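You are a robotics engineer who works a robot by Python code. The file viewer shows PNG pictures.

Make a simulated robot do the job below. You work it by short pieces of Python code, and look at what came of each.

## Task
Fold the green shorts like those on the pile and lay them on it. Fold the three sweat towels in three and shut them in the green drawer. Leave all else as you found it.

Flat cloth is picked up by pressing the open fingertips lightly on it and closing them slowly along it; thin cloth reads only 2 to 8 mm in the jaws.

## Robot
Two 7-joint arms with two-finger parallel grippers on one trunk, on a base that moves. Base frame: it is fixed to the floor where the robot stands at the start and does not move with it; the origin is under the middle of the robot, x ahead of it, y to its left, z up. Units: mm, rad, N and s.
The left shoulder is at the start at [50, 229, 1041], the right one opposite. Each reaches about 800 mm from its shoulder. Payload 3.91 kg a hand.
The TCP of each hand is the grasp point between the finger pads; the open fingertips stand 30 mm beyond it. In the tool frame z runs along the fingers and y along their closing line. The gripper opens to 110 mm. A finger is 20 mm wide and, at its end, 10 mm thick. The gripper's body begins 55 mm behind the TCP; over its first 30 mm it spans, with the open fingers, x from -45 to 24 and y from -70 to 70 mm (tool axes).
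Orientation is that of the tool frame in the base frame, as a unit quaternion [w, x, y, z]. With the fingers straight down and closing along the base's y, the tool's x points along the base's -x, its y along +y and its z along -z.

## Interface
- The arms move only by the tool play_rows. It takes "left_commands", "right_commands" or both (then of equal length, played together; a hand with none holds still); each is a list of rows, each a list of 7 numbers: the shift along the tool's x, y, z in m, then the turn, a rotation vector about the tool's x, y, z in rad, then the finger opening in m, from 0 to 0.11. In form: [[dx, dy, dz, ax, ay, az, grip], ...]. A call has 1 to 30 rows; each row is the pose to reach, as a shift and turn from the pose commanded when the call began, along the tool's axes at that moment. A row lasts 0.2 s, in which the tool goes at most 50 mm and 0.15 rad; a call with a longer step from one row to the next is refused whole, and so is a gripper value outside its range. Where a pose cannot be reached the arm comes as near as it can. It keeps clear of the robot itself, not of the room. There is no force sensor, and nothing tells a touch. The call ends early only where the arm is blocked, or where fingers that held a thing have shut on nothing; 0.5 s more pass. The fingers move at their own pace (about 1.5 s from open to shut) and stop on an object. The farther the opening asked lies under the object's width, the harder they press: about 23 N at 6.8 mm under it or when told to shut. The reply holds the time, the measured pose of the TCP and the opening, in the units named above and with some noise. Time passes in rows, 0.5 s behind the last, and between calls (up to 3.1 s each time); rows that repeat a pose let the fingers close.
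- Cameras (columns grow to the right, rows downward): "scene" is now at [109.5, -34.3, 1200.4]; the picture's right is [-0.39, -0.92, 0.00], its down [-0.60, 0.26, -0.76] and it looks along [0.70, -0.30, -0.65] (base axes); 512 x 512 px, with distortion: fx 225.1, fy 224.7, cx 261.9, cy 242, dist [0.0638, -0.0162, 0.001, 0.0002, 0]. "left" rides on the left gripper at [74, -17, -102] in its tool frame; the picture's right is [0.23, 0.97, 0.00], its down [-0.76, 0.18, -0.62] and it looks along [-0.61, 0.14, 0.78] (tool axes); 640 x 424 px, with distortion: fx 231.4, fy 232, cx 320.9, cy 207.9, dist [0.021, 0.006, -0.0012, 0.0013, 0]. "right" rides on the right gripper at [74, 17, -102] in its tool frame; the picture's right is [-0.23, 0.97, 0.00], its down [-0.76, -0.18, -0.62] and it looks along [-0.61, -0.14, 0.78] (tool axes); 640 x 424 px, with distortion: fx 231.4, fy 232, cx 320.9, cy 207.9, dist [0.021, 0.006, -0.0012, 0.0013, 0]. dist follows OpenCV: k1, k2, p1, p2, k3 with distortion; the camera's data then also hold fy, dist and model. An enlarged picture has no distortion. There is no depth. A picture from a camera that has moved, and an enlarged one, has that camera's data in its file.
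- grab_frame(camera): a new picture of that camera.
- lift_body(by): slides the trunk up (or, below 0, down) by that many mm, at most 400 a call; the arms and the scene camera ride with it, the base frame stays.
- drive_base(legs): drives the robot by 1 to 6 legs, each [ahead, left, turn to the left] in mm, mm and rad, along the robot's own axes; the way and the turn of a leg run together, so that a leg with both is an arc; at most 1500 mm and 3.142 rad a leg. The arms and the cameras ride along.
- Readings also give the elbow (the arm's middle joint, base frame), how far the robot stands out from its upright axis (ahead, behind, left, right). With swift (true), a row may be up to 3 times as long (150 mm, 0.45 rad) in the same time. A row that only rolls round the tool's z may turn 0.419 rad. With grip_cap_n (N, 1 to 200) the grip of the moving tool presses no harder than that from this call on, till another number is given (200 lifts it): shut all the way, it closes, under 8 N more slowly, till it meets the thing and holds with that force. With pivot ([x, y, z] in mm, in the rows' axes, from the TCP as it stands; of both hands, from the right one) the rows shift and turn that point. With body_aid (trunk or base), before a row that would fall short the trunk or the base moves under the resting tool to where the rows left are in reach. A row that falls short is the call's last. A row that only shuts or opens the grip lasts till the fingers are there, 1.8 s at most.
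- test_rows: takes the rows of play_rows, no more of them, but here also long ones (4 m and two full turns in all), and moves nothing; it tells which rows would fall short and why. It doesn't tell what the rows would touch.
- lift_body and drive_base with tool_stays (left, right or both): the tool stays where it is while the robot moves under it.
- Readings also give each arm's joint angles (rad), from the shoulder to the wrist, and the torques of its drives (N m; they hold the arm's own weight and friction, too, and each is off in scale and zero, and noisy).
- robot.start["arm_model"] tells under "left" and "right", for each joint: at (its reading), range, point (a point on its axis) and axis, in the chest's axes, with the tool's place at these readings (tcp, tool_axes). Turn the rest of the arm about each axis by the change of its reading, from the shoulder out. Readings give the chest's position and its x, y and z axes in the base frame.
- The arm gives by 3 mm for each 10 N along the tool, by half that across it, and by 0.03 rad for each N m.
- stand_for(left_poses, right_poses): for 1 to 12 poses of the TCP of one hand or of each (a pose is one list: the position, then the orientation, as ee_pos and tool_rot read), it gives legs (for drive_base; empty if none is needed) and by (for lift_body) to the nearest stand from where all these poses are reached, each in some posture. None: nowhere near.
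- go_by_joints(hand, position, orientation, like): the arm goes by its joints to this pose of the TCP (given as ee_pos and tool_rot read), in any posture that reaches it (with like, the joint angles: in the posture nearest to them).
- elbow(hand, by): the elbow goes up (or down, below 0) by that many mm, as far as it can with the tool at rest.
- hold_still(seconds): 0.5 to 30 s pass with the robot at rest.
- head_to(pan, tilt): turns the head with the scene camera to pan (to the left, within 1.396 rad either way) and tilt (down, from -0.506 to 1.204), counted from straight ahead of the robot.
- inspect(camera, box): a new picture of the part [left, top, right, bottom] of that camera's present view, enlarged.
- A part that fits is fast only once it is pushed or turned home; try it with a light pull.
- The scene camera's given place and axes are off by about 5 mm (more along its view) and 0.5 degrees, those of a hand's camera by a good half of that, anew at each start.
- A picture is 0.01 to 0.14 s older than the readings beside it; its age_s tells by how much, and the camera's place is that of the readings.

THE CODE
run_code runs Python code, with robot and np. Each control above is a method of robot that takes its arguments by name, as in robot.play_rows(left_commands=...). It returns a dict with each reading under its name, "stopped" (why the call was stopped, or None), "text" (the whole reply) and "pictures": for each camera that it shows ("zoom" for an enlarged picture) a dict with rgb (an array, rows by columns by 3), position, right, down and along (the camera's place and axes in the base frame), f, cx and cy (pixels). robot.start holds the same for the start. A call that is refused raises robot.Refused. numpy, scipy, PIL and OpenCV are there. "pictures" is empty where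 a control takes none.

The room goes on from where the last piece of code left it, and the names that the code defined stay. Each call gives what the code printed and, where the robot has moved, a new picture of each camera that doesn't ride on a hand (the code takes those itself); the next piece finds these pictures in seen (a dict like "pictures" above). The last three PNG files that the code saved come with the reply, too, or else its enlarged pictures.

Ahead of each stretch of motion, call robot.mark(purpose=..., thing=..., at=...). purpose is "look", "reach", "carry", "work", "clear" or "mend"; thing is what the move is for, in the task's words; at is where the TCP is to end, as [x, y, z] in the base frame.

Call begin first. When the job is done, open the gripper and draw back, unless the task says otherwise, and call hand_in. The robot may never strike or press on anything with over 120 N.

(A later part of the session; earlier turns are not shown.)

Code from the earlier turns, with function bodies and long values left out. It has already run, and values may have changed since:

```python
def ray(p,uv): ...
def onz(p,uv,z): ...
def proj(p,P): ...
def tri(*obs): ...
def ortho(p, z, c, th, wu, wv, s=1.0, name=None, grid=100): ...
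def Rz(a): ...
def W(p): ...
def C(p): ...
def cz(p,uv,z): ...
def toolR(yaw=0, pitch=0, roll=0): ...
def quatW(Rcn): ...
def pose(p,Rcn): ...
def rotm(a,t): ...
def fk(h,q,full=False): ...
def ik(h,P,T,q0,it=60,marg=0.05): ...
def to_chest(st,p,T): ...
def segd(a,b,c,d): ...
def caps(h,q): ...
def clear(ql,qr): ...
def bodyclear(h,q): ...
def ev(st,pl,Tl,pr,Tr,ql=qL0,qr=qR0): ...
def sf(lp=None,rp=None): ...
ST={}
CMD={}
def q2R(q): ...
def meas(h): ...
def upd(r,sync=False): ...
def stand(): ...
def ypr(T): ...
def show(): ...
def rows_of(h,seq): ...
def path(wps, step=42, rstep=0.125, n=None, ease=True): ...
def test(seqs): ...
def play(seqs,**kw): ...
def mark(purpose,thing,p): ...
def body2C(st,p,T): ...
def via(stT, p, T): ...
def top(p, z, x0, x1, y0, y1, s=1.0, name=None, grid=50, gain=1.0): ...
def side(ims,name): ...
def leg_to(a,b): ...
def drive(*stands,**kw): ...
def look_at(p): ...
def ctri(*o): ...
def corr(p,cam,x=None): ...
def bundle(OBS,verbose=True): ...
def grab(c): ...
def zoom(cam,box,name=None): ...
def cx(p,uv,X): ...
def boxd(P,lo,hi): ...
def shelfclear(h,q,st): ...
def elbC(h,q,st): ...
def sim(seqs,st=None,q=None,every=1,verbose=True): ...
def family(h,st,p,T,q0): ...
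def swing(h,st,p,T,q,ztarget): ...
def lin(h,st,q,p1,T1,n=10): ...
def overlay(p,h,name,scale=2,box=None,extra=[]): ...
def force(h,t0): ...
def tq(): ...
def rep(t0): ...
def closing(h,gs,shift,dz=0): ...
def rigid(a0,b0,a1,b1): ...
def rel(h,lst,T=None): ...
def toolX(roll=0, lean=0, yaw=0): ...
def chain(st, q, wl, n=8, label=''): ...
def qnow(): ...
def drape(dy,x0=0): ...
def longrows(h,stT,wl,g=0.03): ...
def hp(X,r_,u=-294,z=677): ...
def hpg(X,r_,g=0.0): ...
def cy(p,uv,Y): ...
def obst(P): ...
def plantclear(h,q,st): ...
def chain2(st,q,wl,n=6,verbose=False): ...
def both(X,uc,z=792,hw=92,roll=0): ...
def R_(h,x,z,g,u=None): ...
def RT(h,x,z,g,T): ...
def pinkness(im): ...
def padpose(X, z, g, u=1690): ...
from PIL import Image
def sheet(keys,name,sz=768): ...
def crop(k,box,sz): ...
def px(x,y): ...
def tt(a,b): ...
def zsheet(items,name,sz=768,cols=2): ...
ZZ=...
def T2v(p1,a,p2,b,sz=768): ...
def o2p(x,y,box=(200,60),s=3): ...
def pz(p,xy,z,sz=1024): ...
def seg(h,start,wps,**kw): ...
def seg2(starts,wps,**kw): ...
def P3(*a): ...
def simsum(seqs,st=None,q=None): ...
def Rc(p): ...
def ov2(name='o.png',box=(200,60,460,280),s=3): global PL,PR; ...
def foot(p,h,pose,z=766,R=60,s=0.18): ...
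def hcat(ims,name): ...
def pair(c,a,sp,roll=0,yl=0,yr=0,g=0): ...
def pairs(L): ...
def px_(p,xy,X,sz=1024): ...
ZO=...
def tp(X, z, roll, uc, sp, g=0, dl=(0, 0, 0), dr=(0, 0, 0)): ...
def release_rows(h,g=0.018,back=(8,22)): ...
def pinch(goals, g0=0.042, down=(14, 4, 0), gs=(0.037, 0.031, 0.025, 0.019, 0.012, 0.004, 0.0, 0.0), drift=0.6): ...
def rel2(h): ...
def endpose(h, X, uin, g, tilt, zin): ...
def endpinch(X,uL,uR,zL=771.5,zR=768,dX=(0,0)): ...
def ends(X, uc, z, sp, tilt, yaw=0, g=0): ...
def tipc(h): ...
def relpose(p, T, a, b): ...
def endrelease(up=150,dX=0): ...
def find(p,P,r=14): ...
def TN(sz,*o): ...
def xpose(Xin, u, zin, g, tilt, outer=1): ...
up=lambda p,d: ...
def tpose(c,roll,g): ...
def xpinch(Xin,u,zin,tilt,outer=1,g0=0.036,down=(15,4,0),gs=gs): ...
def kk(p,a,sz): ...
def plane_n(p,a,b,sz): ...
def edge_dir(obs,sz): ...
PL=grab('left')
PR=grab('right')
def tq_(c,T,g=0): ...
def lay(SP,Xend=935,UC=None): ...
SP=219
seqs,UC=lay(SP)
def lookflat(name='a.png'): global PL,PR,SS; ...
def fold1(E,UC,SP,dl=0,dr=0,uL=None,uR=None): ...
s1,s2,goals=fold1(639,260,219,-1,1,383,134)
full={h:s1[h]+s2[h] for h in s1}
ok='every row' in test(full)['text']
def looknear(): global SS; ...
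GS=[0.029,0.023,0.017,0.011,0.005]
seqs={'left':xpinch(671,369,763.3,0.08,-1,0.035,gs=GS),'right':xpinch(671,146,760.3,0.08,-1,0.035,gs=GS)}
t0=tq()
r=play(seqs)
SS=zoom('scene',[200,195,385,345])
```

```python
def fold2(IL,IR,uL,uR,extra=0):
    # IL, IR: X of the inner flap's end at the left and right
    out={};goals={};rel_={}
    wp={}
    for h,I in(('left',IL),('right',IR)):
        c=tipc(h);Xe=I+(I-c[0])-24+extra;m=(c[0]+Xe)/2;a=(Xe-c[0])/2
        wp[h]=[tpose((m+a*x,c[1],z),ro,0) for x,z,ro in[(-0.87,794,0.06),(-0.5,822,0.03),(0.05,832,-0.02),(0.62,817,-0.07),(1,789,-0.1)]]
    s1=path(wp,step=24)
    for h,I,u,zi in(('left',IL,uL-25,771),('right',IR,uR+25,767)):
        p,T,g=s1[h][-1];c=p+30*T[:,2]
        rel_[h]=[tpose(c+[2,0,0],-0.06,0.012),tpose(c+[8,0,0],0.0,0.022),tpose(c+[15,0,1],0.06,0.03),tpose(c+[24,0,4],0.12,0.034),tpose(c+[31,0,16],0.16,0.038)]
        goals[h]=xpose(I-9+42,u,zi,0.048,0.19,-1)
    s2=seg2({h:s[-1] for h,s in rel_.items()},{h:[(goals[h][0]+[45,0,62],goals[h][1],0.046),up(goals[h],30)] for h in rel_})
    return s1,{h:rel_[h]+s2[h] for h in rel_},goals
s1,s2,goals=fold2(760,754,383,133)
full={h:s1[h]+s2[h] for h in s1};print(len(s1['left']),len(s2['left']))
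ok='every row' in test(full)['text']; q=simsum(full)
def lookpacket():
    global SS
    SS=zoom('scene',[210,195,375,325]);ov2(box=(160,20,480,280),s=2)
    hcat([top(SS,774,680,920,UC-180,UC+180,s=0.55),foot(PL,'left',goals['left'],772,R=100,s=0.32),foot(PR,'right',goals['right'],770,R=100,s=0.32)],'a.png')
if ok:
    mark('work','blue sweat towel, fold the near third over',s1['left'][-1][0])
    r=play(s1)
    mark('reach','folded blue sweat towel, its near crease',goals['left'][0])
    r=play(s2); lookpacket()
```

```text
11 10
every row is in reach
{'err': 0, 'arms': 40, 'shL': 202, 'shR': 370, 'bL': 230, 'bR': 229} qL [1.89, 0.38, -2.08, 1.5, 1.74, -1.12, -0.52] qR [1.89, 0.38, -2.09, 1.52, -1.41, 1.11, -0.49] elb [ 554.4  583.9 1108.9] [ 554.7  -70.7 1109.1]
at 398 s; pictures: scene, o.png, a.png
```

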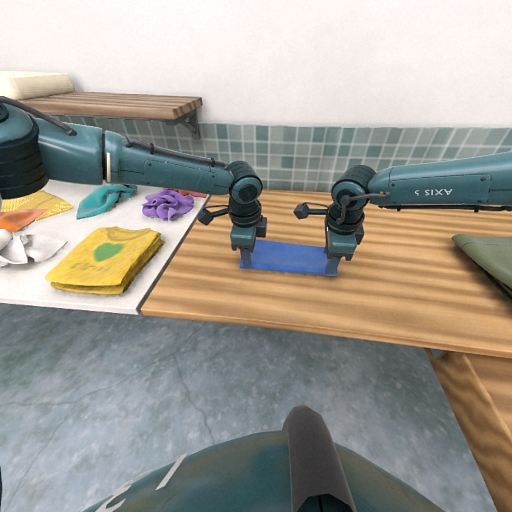

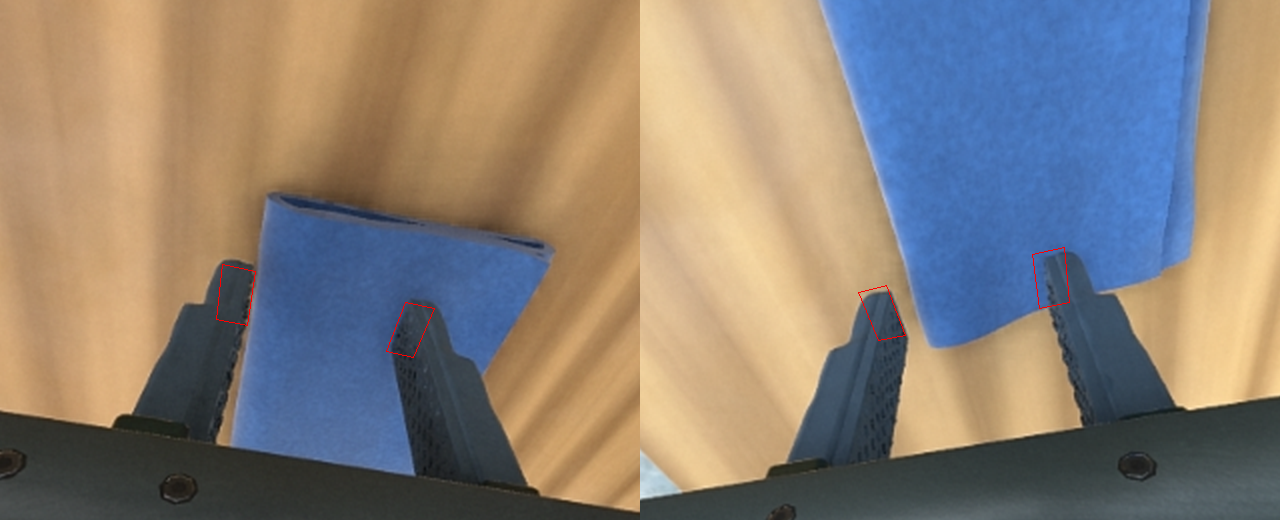

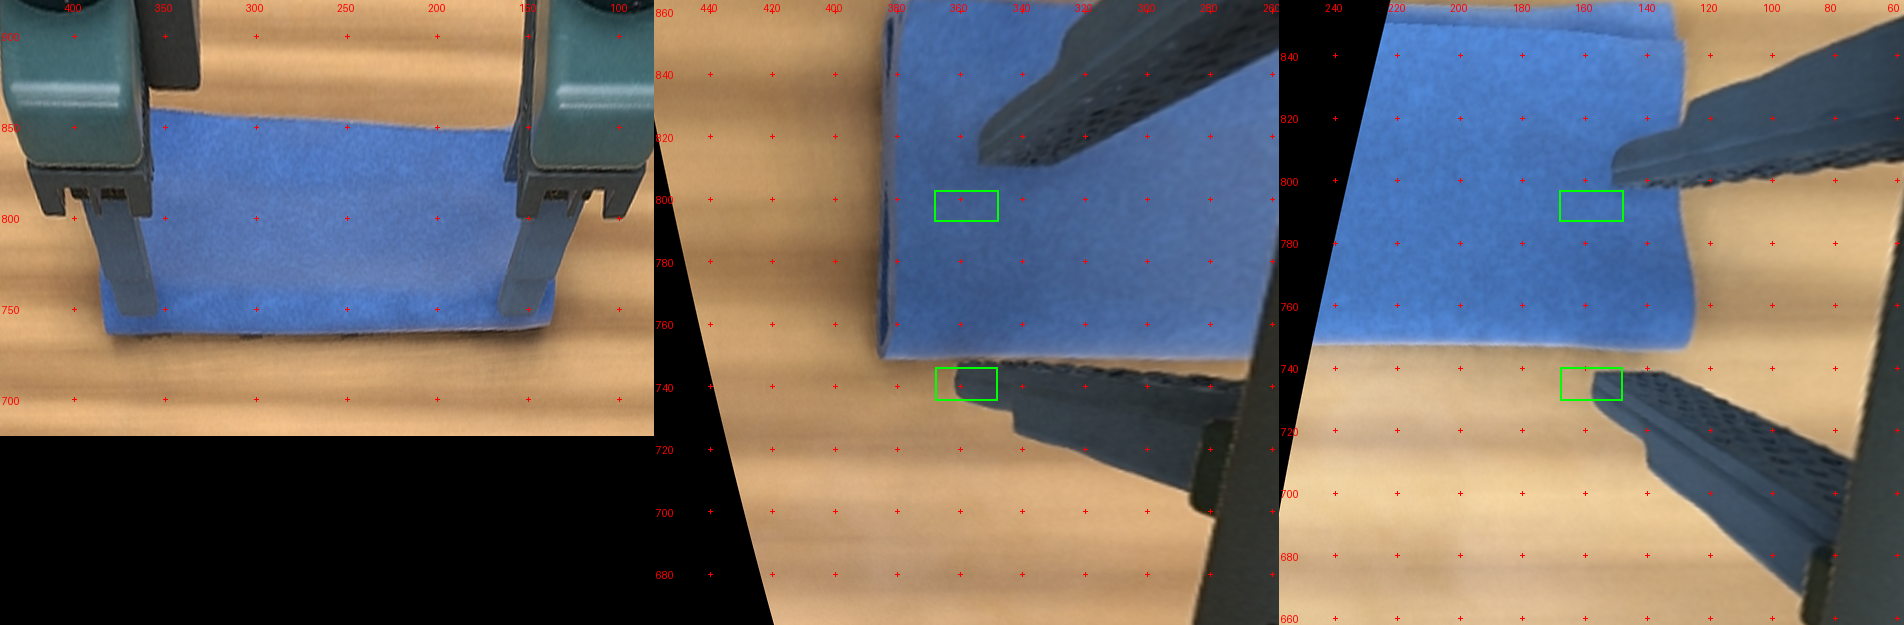

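```python
def creasepinch(Xin,u,z):
    s=[xpose(Xin,u,z+d,0.048,0.19,-1) for d in(16,4,0)]
    for g,t in[(0.042,0.21),(0.035,0.24),(0.028,0.28),(0.021,0.32),(0.013,0.35)]: s.append(xpose(Xin,u,z,g,t,-1))
    s.append((s[-1][0]+[1.5,0,0],s[-1][1],0.0));s.append(s[-1]);return s
def shut_both():
    return play({h:[(CMD[h][0],CMD[h][1],0.0)]*1 for h in('left','right')})
t0=tq()
r=play({'left':creasepinch(790,358,771),'right':creasepinch(787,157,767)})
if r['stopped']: r=shut_both()
rep(t0);ov2(box=(180,40,480,270),s=3)
```

```text
left cmd [775.1 358.  797. ] err [-0.1 -0.4  2.6] ypr [-1.569, 0.002, 0.355] F [ 0.4 -2.   3.6] open 9.1 [12.22, 0.46, 3.89, -1.88, -0.3, -0.25, -0.05]
right cmd [772.1 157.  793. ] err [0.3 0.2 0.9] ypr [-1.569, -0.004, 0.352] F [1.2 2.4 1.7] open 9.3 [18.13, 0.56, 7.12, -1.53, -0.37, 0.16, 0.05]
at 400 s; pictures: scene, o.png
```

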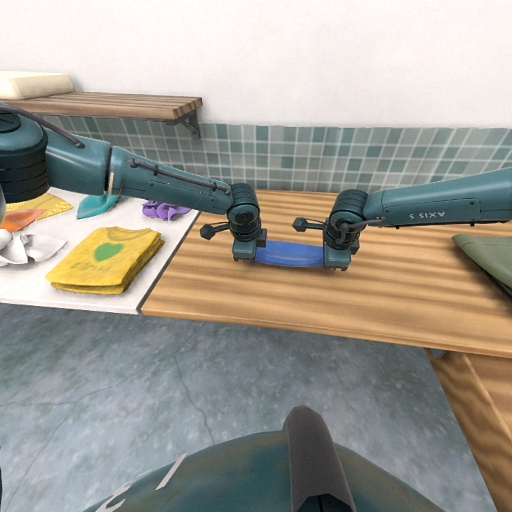

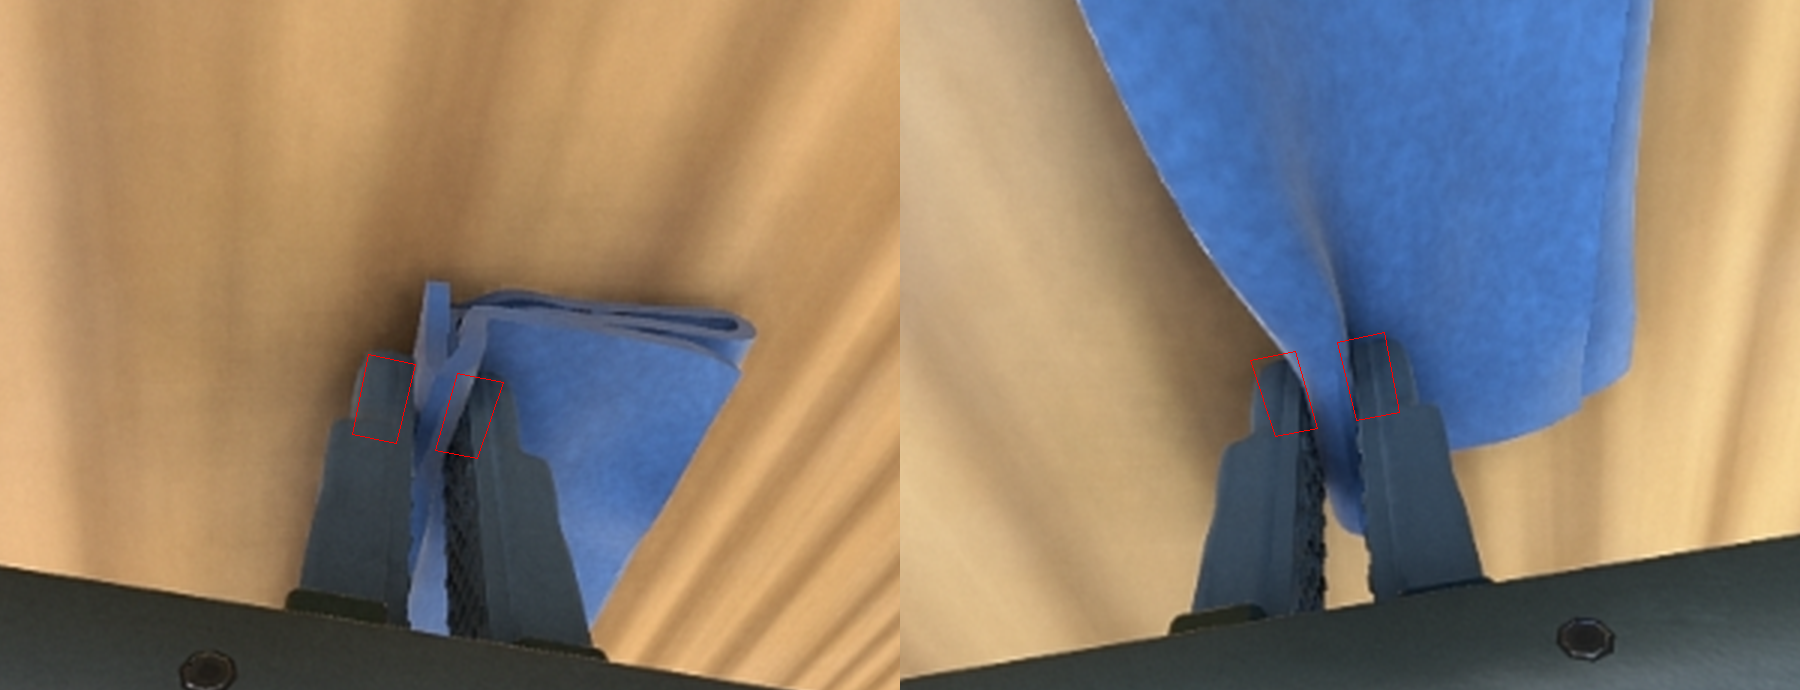

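```python
cl,cr=tipc('left'),tipc('right');print(cl,cr)
wp={h:[tpose((c[0]+6,c[1],800),0.33,0),tpose((c[0]+15,c[1],840),0.3,0),tpose((c[0]+5,c[1],875),0.3,0)] for h,c in(('left',cl),('right',cr))}
mark('carry','folded blue sweat towel to the green drawer',(500,-190,680))
r=play(path(wp,step=26));print(ST['left_opening'],ST['right_opening'])
ZK=zsheet([('left',[240,60,440,240]),('right',[220,20,440,240]),('scene',[215,170,365,300])],'a.png',sz=640,cols=3)
```

```text
[785.4 358.  768.8] [782.4 157.  764.8]
8.3 9.1
at 403 s; pictures: scene, a.png
```

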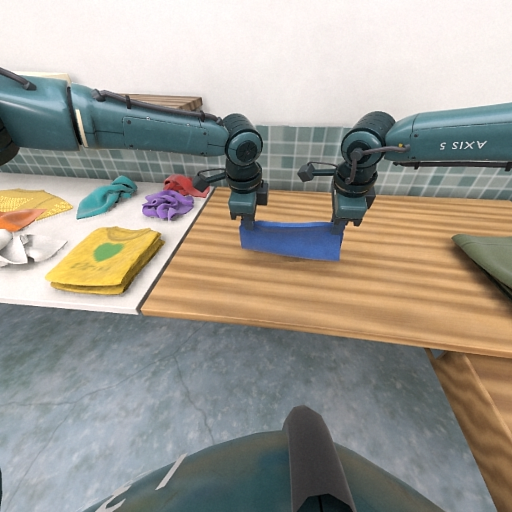

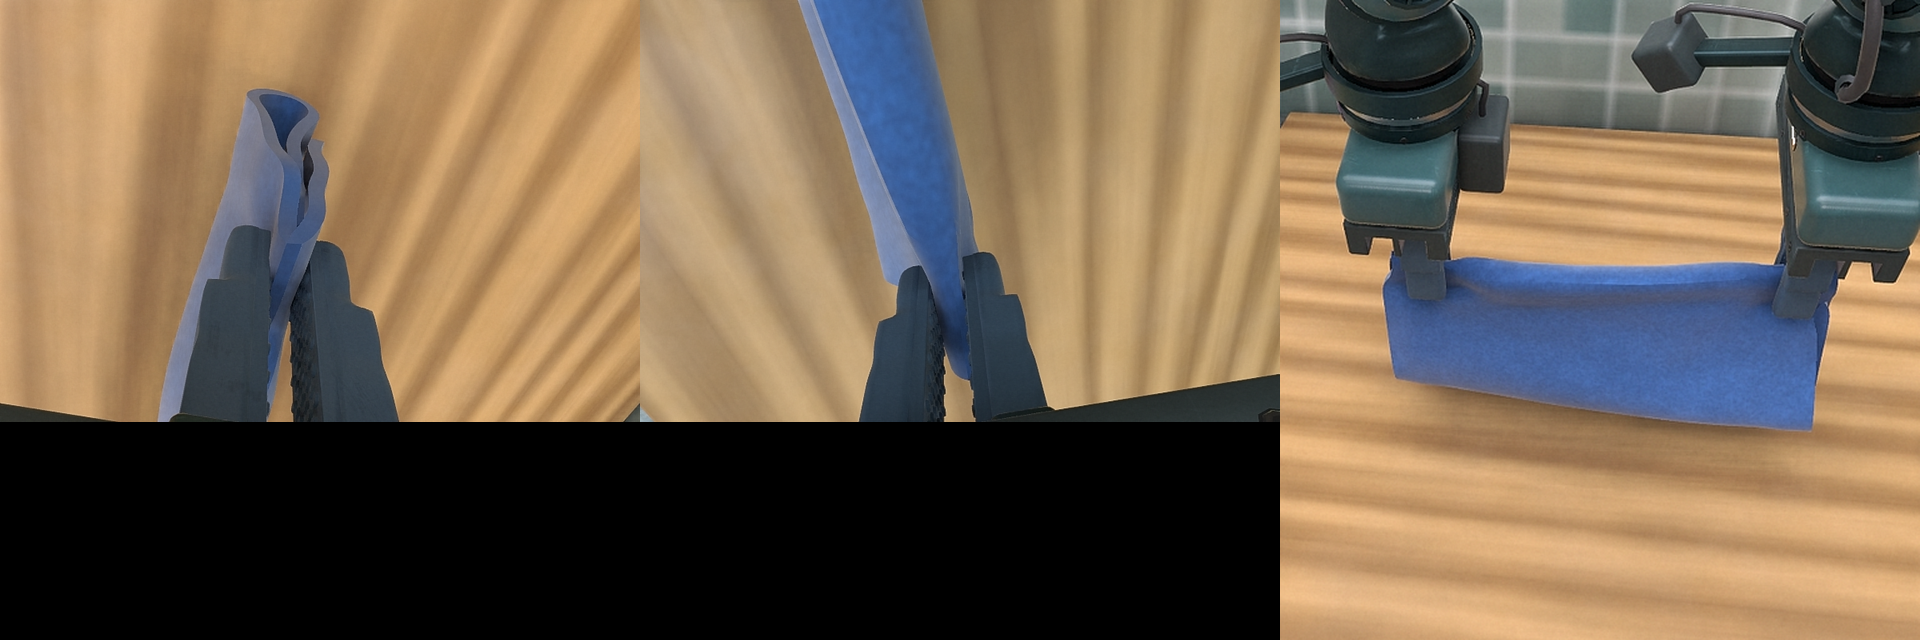

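```python
print(tipc('left'),tipc('right'))
for X in(785,795):
    print(X,[np.round(cx(ZK[2],kk(ZK[2],a_,640),X)) for a_ in[(115,378),(533,430),(330,410),(112,258),(555,275),(330,265)]])
ZK=zsheet([('scene',[315,205,365,275]),('scene',[225,205,275,265])],'a.png',sz=700,cols=2)
```

```text
[790.4 358.  875. ] [787.4 157.  875. ]
785 [array([785., 384., 798.]), array([785., 129., 784.]), array([785., 251., 786.]), array([785., 381., 886.]), array([785., 141., 895.]), array([785., 259., 892.])]
795 [array([795., 387., 789.]), array([795., 126., 775.]), array([795., 250., 777.]), array([795., 383., 880.]), array([795., 138., 889.]), array([795., 259., 885.])]
at 403 s; pictures: a.png
```

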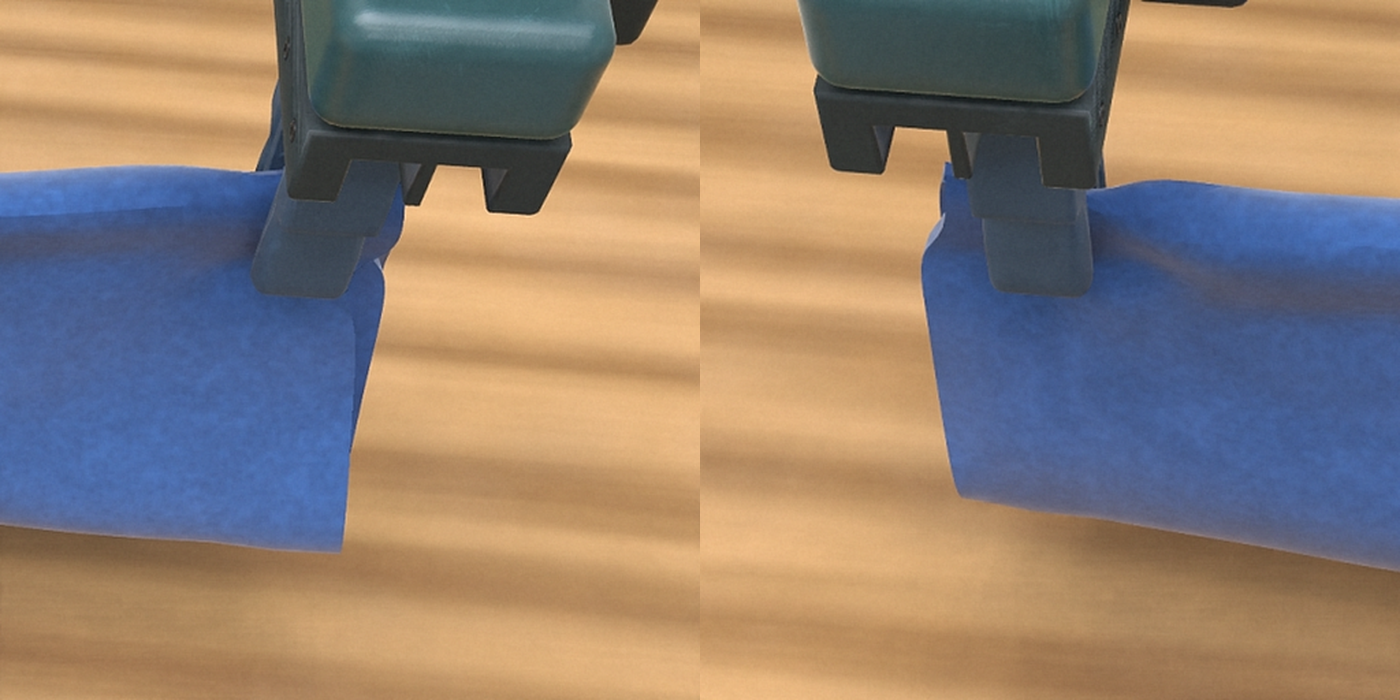

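```python
def todrawer(thing,uc=-290):
    st=stand();tgt=(90,-120,0.0,st[3])
    sp=tipc('left')[1]-tipc('right')[1]
    fin=tp(520,895,0.25,uc,sp)
    pre=[relpose(f[0],f[1],st,tgt)+(0,) for f in fin]
    c=(tipc('left')+tipc('right'))/2
    seqs=path(pairs([tuple(pre)]),step=32)
    ok='every row' in test(seqs)['text']; q=simsum(seqs)
    if not ok: return
    mark('carry',thing,(480,uc+sp/2,680))
    r=play(seqs)
    r=drive((110,170,0.0),(90,-120,0.0))
    print(stand(),tipc('left'),tipc('right'),ST['left_opening'],ST['right_opening'])
    return sp
SPc=todrawer('folded blue sweat towel to the green drawer')
S54=grab('scene');PL=grab('left');PR=grab('right')
hcat([top(S54,720,280,680,-560,-20,s=0.8),Image.fromarray(PL['rgb'])],'a.png')
```

```text
every row is in reach
{'err': 0, 'arms': 41, 'shL': 269, 'shR': 401, 'bL': 152, 'bR': 258} qL [2.12, 0.02, -1.88, 1.62, 1.86, -1.26, -0.06] qR [2.3, 1.09, -2.14, 2.1, -1.45, 1.35, -0.63] elb [ 540.7  472.6 1181.7] [ 398.7 -239.2 1123.8]
(np.float64(89.0764264060648), np.float64(-123.79580065060736), np.float64(0.004532342749599183), np.float64(1025.6)) [ 519.  -191.2  894.1] [ 520.6 -391.5  894.5] 8.3 9.3
at 410 s; pictures: scene, a.png
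```

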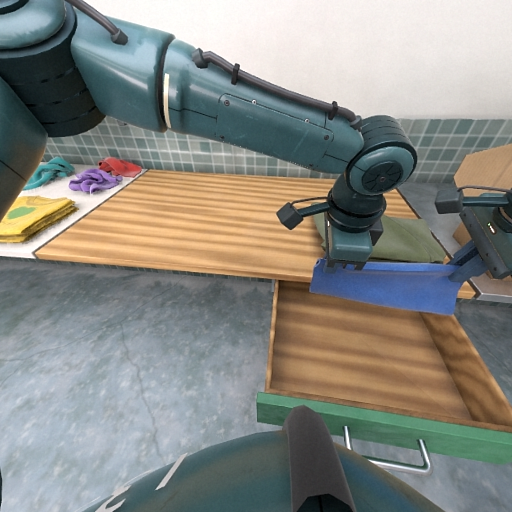

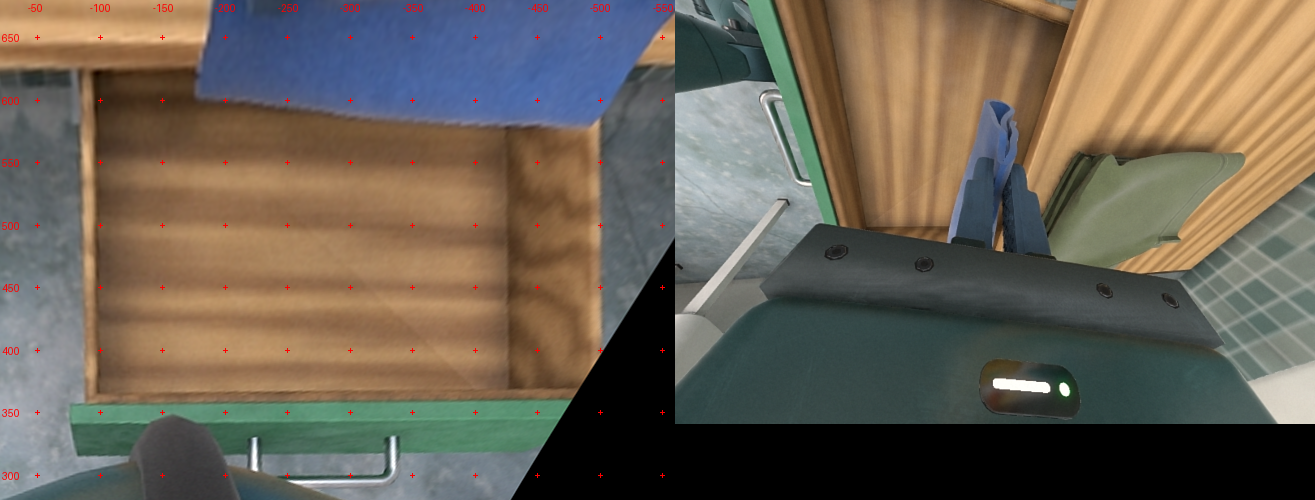

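```python
def laydrawer(top_z,SP,Xf=488,uc=-292):
    wp=pairs([tp(Xf+62,top_z+170,0.25,uc,SP),tp(Xf+72,top_z+105,0.25,uc,SP),tp(Xf+50,top_z+70,0.25,uc,SP),tp(Xf+20,top_z+38,0.24,uc,SP),tp(Xf,top_z+11,0.22,uc,SP,dr=(0,0,-3))])
    return path(wp,step=26)
seqs=laydrawer(634,SPc)
ok='every row' in test(seqs)['text']; q=simsum(seqs)
if ok:
    t0=tq();r=play(seqs);rep(t0);ov2(box=(160,20,480,280),s=2)
    Za_=zoom('scene',[270,270,450,430])
    hcat([top(Za_,645,380,620,-450,-130,s=0.5),top(PL,645,420,620,-280,-130,s=0.42),top(PR,645,420,620,-450,-280,s=0.42)],'a.png')
```

```text
every row is in reach
{'err': 0, 'arms': 41, 'shL': 689, 'shR': 982, 'bL': 154, 'bR': 249} qL [1.7, -0.17, -2.26, 1.6, 1.44, -0.9, 0.27] qR [1.72, 0.98, -2.38, 2.07, -2.12, 0.86, -0.26] elb [ 440.2   38.8 1053.1] [ 324.8 -602.  1039.2]
left cmd [ 481.5 -191.5  674.3] err [-0.7  0.4  2.5] ypr [-1.564, 0.007, 0.221] F [ 8.1 -3.9 -2.8] open 8.5 [11.07, 0.44, 3.43, 0.18, 0.08, -0.21, -0.06]
right cmd [ 481.5 -392.5  671.3] err [-0.5  1.   0.6] ypr [-1.573, 0.003, 0.223] F [ 11.8   6.  -10.5] open 9.3 [11.11, -0.38, 6.48, 0.52, -0.1, 0.11, 0.1]
at 413 s; pictures: scene, o.png, a.png
```

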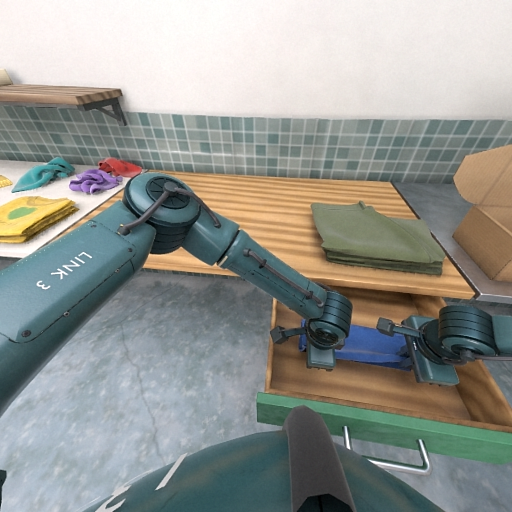

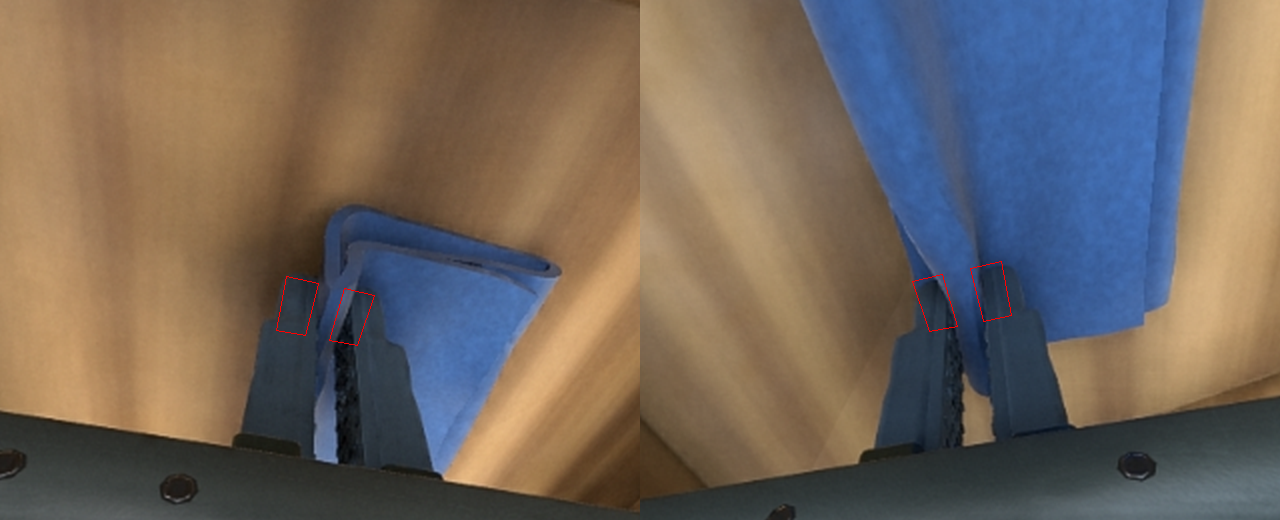

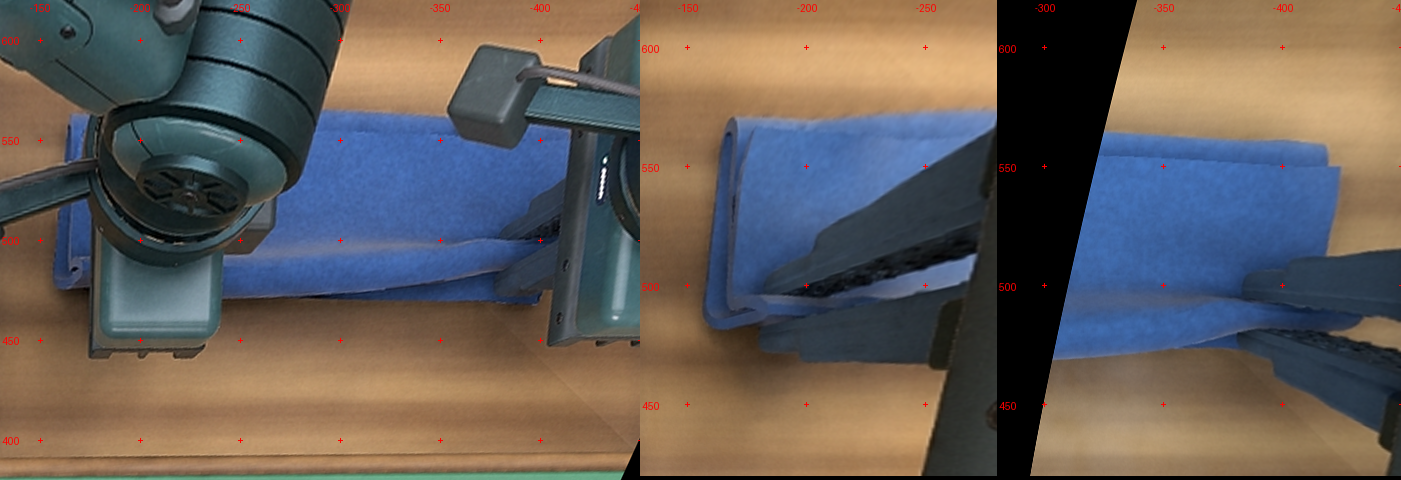

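```python
def creaserelease(ends_):
    out={}
    for h in('left','right'):
        c=tipc(h)
        s=[tpose(c+[-3,0,2],0.2,0.02),tpose(c+[-7,0,4],0.17,0.03),tpose(c+[-12,0,7],0.13,0.04),tpose(c+[-17,0,16],0.1,0.042),tpose(c+[-22,0,38],0.1,0.042)]
        out[h]=s+seg(h,s[-1],[((480,c[1],800),toolX(0.1),0.04),ends_[h]],n=6)
    return out
seqs=creaserelease({'left':((490,-40,905),toolX(0.1),0.036),'right':((490,-330,905),toolX(0.1),0.036)})
ok='every row' in test(seqs)['text']; q=simsum(seqs)
def lookdrawer(z=645):
    global Za_,PL,PR
    PL=grab('left');PR=grab('right')
    Za_=zoom('scene',[270,270,450,430])
    hcat([Image.fromarray(Za_['rgb']).resize((768,768),Image.LANCZOS),top(Za_,z,380,640,-460,-120,s=0.4)],'a.png')
if ok:
    mark('clear','blue sweat towel in the drawer',(490,-40,905))
    r=play(seqs);lookdrawer()
```

```text
Traceback (most recent call last):
  File "code186", line 9, in <module>
    ok='every row' in test(seqs)['text']; q=simsum(seqs)
                      ~~~~^^^^^^
  File "code14", line 49, in test
    r=robot.test_rows(**{h+'_commands':rows_of(h,s) for h,s in seqs.items()});print(r['text']);return r
Refused: give rows for one hand, or as many for the one as for the other
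at 413 s; pictures: none, as the robot has not moved
```

```python
def creaserelease(ends_):
    st_={};wp={}
    for h in('left','right'):
        c=tipc(h)
        st_[h]=[tpose(c+[-3,0,2],0.2,0.02),tpose(c+[-7,0,4],0.17,0.03),tpose(c+[-12,0,7],0.13,0.04),tpose(c+[-17,0,16],0.1,0.042),tpose(c+[-22,0,38],0.1,0.042)]
        wp[h]=[((480,c[1]+10,805),toolX(0.1),0.04),ends_[h]]
    s2=seg2({h:s[-1] for h,s in st_.items()},wp)
    return {h:st_[h]+s2[h] for h in st_}
seqs=creaserelease({'left':((490,-40,905),toolX(0.1),0.036),'right':((490,-330,905),toolX(0.1),0.036)})
ok='every row' in test(seqs)['text']; q=simsum(seqs)
def lookdrawer(z=645):
    global Za_,PL,PR
    PL=grab('left');PR=grab('right')
    Za_=zoom('scene',[270,270,450,430])
    hcat([Image.fromarray(Za_['rgb']).resize((768,768),Image.LANCZOS),top(Za_,z,380,640,-460,-120,s=0.4)],'a.png')
if ok:
    mark('clear','blue sweat towel in the drawer',(490,-40,905))
    r=play(seqs);lookdrawer()
```

```text
every row is in reach
{'err': 0, 'arms': 41, 'shL': 623, 'shR': 938, 'bL': 149, 'bR': 222} qL [2.03, 0.52, -1.86, 1.97, 1.82, -1.36, -0.2] qR [2.06, 0.94, -1.92, 2.1, -1.38, 1.44, -0.46] elb [ 389.3  244.8 1145.4] [ 319.2 -588.7 1115.3]
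at 417 s; pictures: scene, a.png
```

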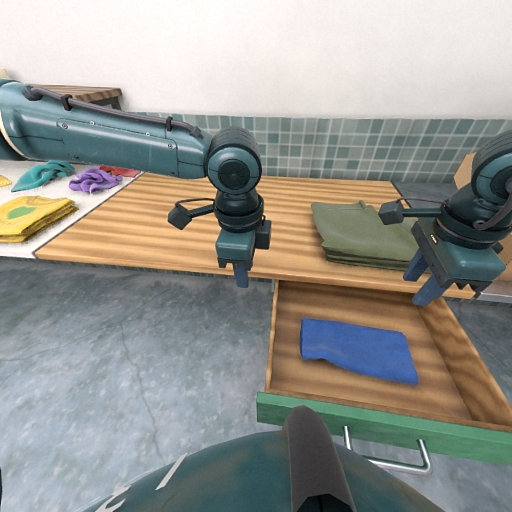

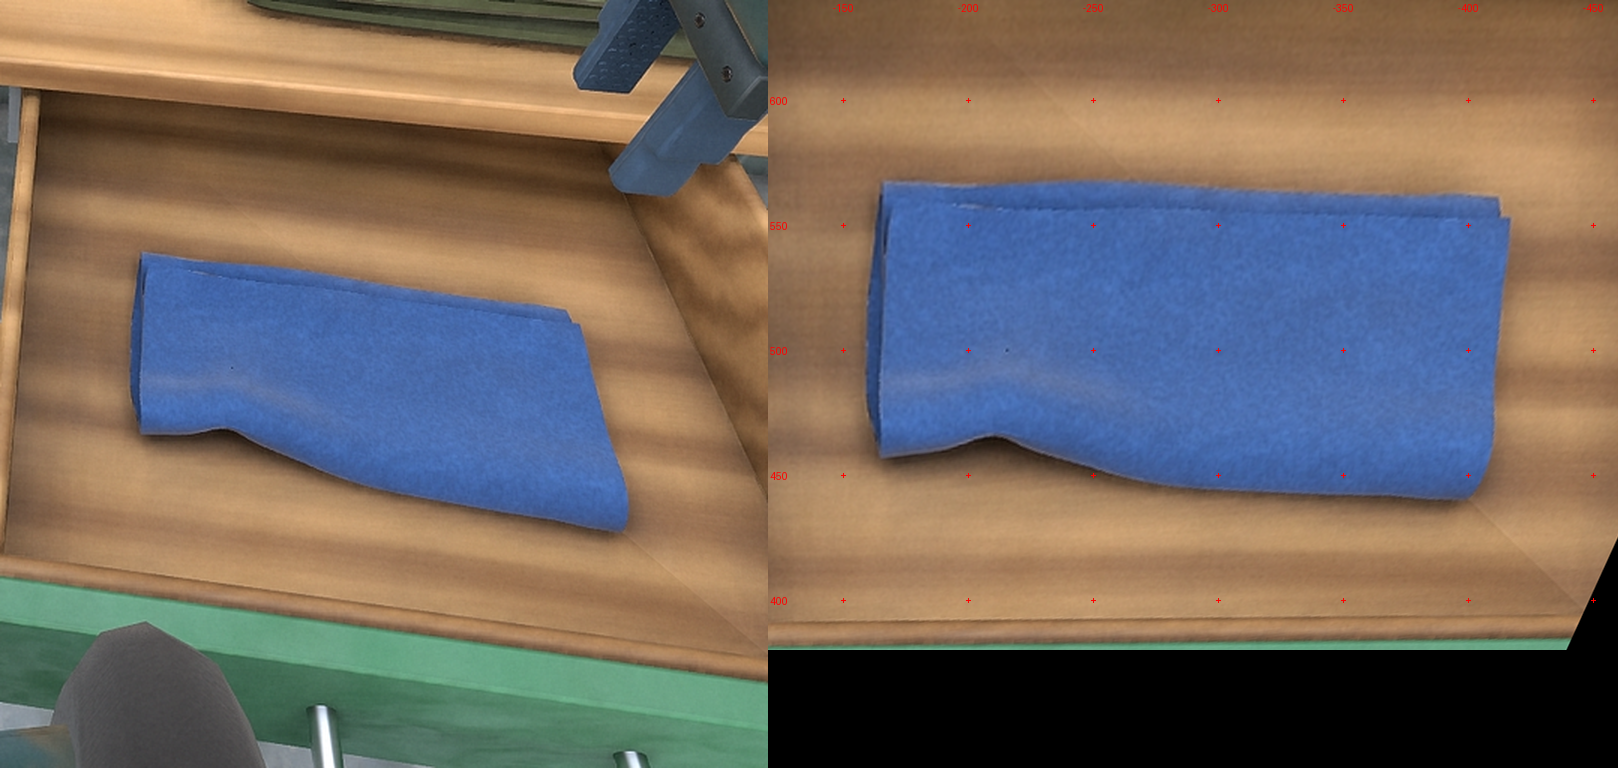

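```python
ZK=zsheet([('left',find(PL,(500,-200,645),60)),('right',find(PR,(480,-330,645),90)),('scene',[290,335,350,385])],'a.png',sz=640,cols=3)
```

```text
at 417 s; pictures: a.png
```

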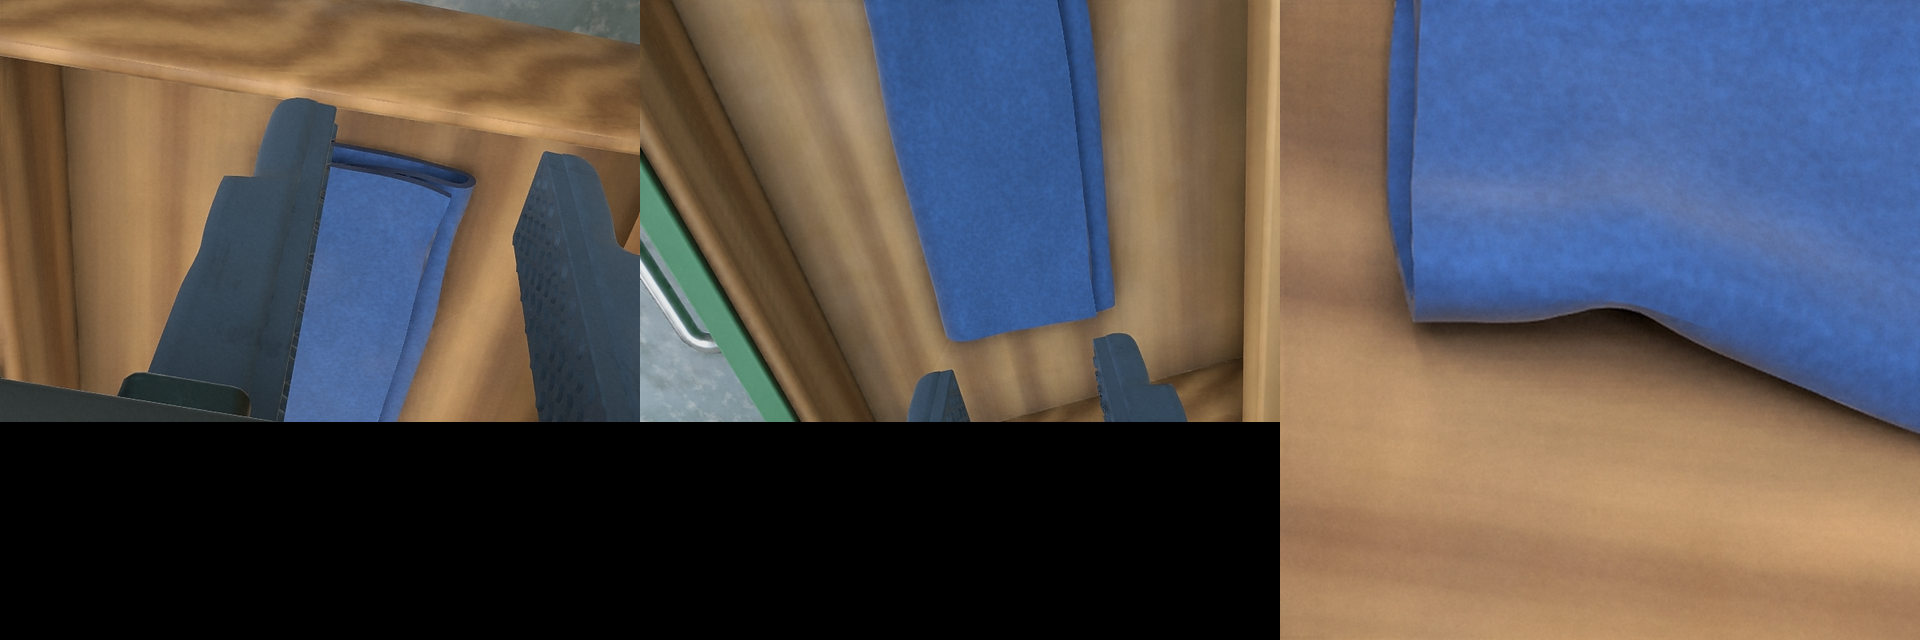

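```python
print('W P',TN(768,(ZO[3],(212,269)),(ZO[1],(492,255))))
print('W Q',TN(768,(ZO[3],(430,501)),(ZO[1],(300,344))))
print('W curl',TN(768,(ZO[3],(168,548)),(ZO[1],(213,187))))
print('W left',TN(768,(ZO[3],(45,258)),(ZO[1],(534,116))),TN(768,(ZZ[2],(42,258)),(ZO[1],(534,116))))
print('O c1',TN(768,(ZZ[1],(74,465)),(ZO[2],(368,99))))
print('O c2',TN(768,(ZZ[1],(173,520)),(ZO[2],(294,142)),(ZO[0],(285,63))))
print('O c3',TN(768,(ZZ[1],(542,208)),(ZO[0],(598,317))))
print('O loop',TN(768,(ZZ[1],(445,325)),(ZO[0],(420,255)),(ZO[2],(340,372))))
print('O farleft',TN(768,(ZZ[1],(117,226)),(ZO[2],(583,224))))
ims=[top(ZZ[2],790,600,860,840,1120,s=0.4),top(ZO[1],790,600,860,840,1120,s=0.4),top(ZZ[1],780,700,960,1040,1320,s=0.4)]
hcat(ims,'a.png')
```

```text
W P (array([ 743.3, 1024.7,  798.8]), [0.9, 0.9])
W Q (array([687.8, 961.5, 756.9]), [1.2, 1.2])
W curl (array([ 649.5, 1060.6,  769.4]), [1.8, 1.8])
W left (array([ 761.6, 1067.3,  778.6]), [0.1, 0.1]) (array([ 761.6, 1068. ,  778.4]), [0.8, 0.8])
O c1 (array([ 788.3, 1270.6,  767.4]), [3.9, 3.9])
O c2 (array([ 771.2, 1240.5,  763.8]), [3.6, 4.6, 1.8])
O c3 (array([ 941.8, 1097.5,  766. ]), [2.0, 2.0])
O loop (array([ 810.3, 1167.1,  816.5]), [3.2, 2.3, 5.3])
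O farleft (array([ 870.2, 1258.2,  803.2]), [6.3, 6.3])
at 417 s; pictures: none, as the robot has not moved
```

```python
hcat(ims,'w.png'); print(Image.open('w.png').size)
```

```text
(2100, 650)
at 417 s; pictures: none, as the robot has not moved
```

```python
hcat([i.resize((int(i.width*0.85),int(i.height*0.85))) for i in ims],'w.png')
```

```text
at 417 s; pictures: w.png
```

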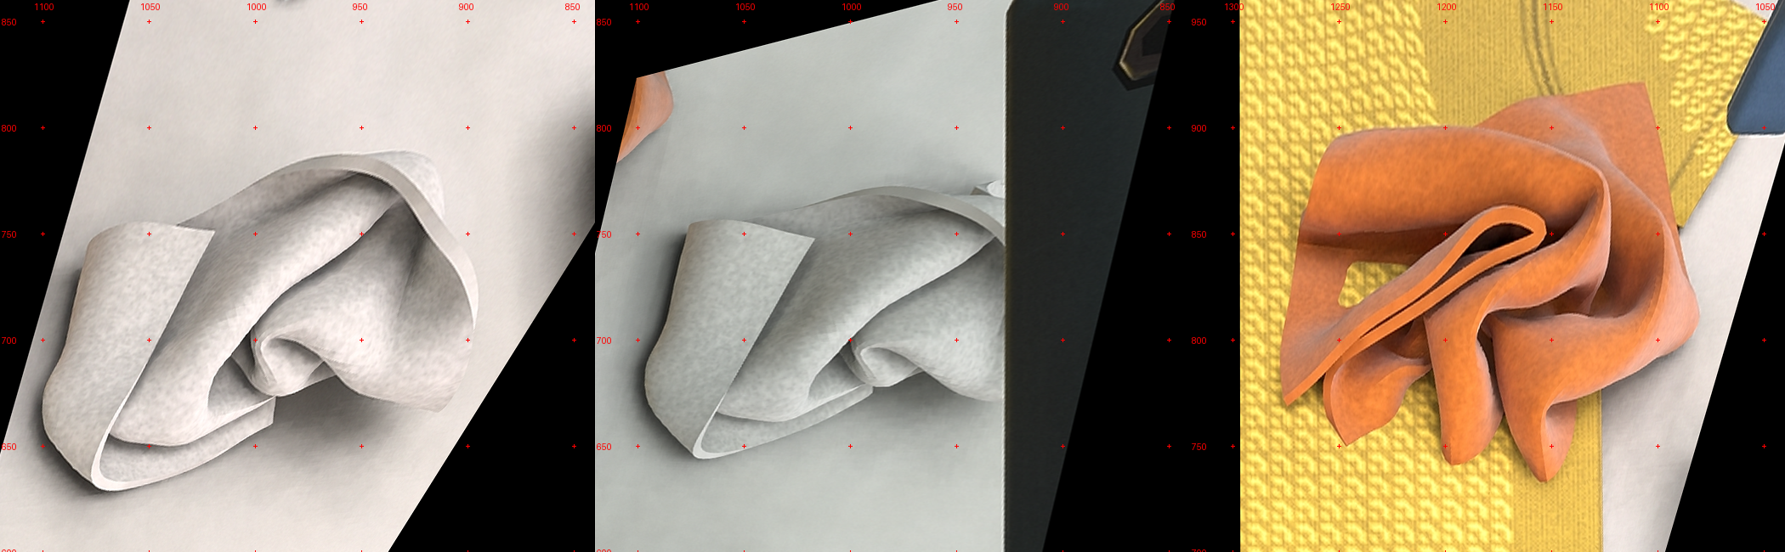

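```python
mark('reach','white sweat towel',(590,1094,905))
r=drive((110,170,0.0),(200,1000,0.0))
print(stand(),tipc('left'),tipc('right'))
S60=grab('scene');PL=grab('left');PR=grab('right')
Image.fromarray(S60['rgb']).resize((1024,1024),Image.LANCZOS).save('s.png')
ZK=zsheet([('scene',find(S60,(715,985,780),55)),('left',find(PL,(715,1000,780),95))],'a.png',sz=900,cols=2)
```

```text
(np.float64(212.57433776732245), np.float64(1001.3859250672461), np.float64(-0.02764349639716218), np.float64(1025.2)) [ 619.8 1072.1  875.2] [609.4 781.9 875. ]
at 427 s; pictures: scene, s.png, a.png
```

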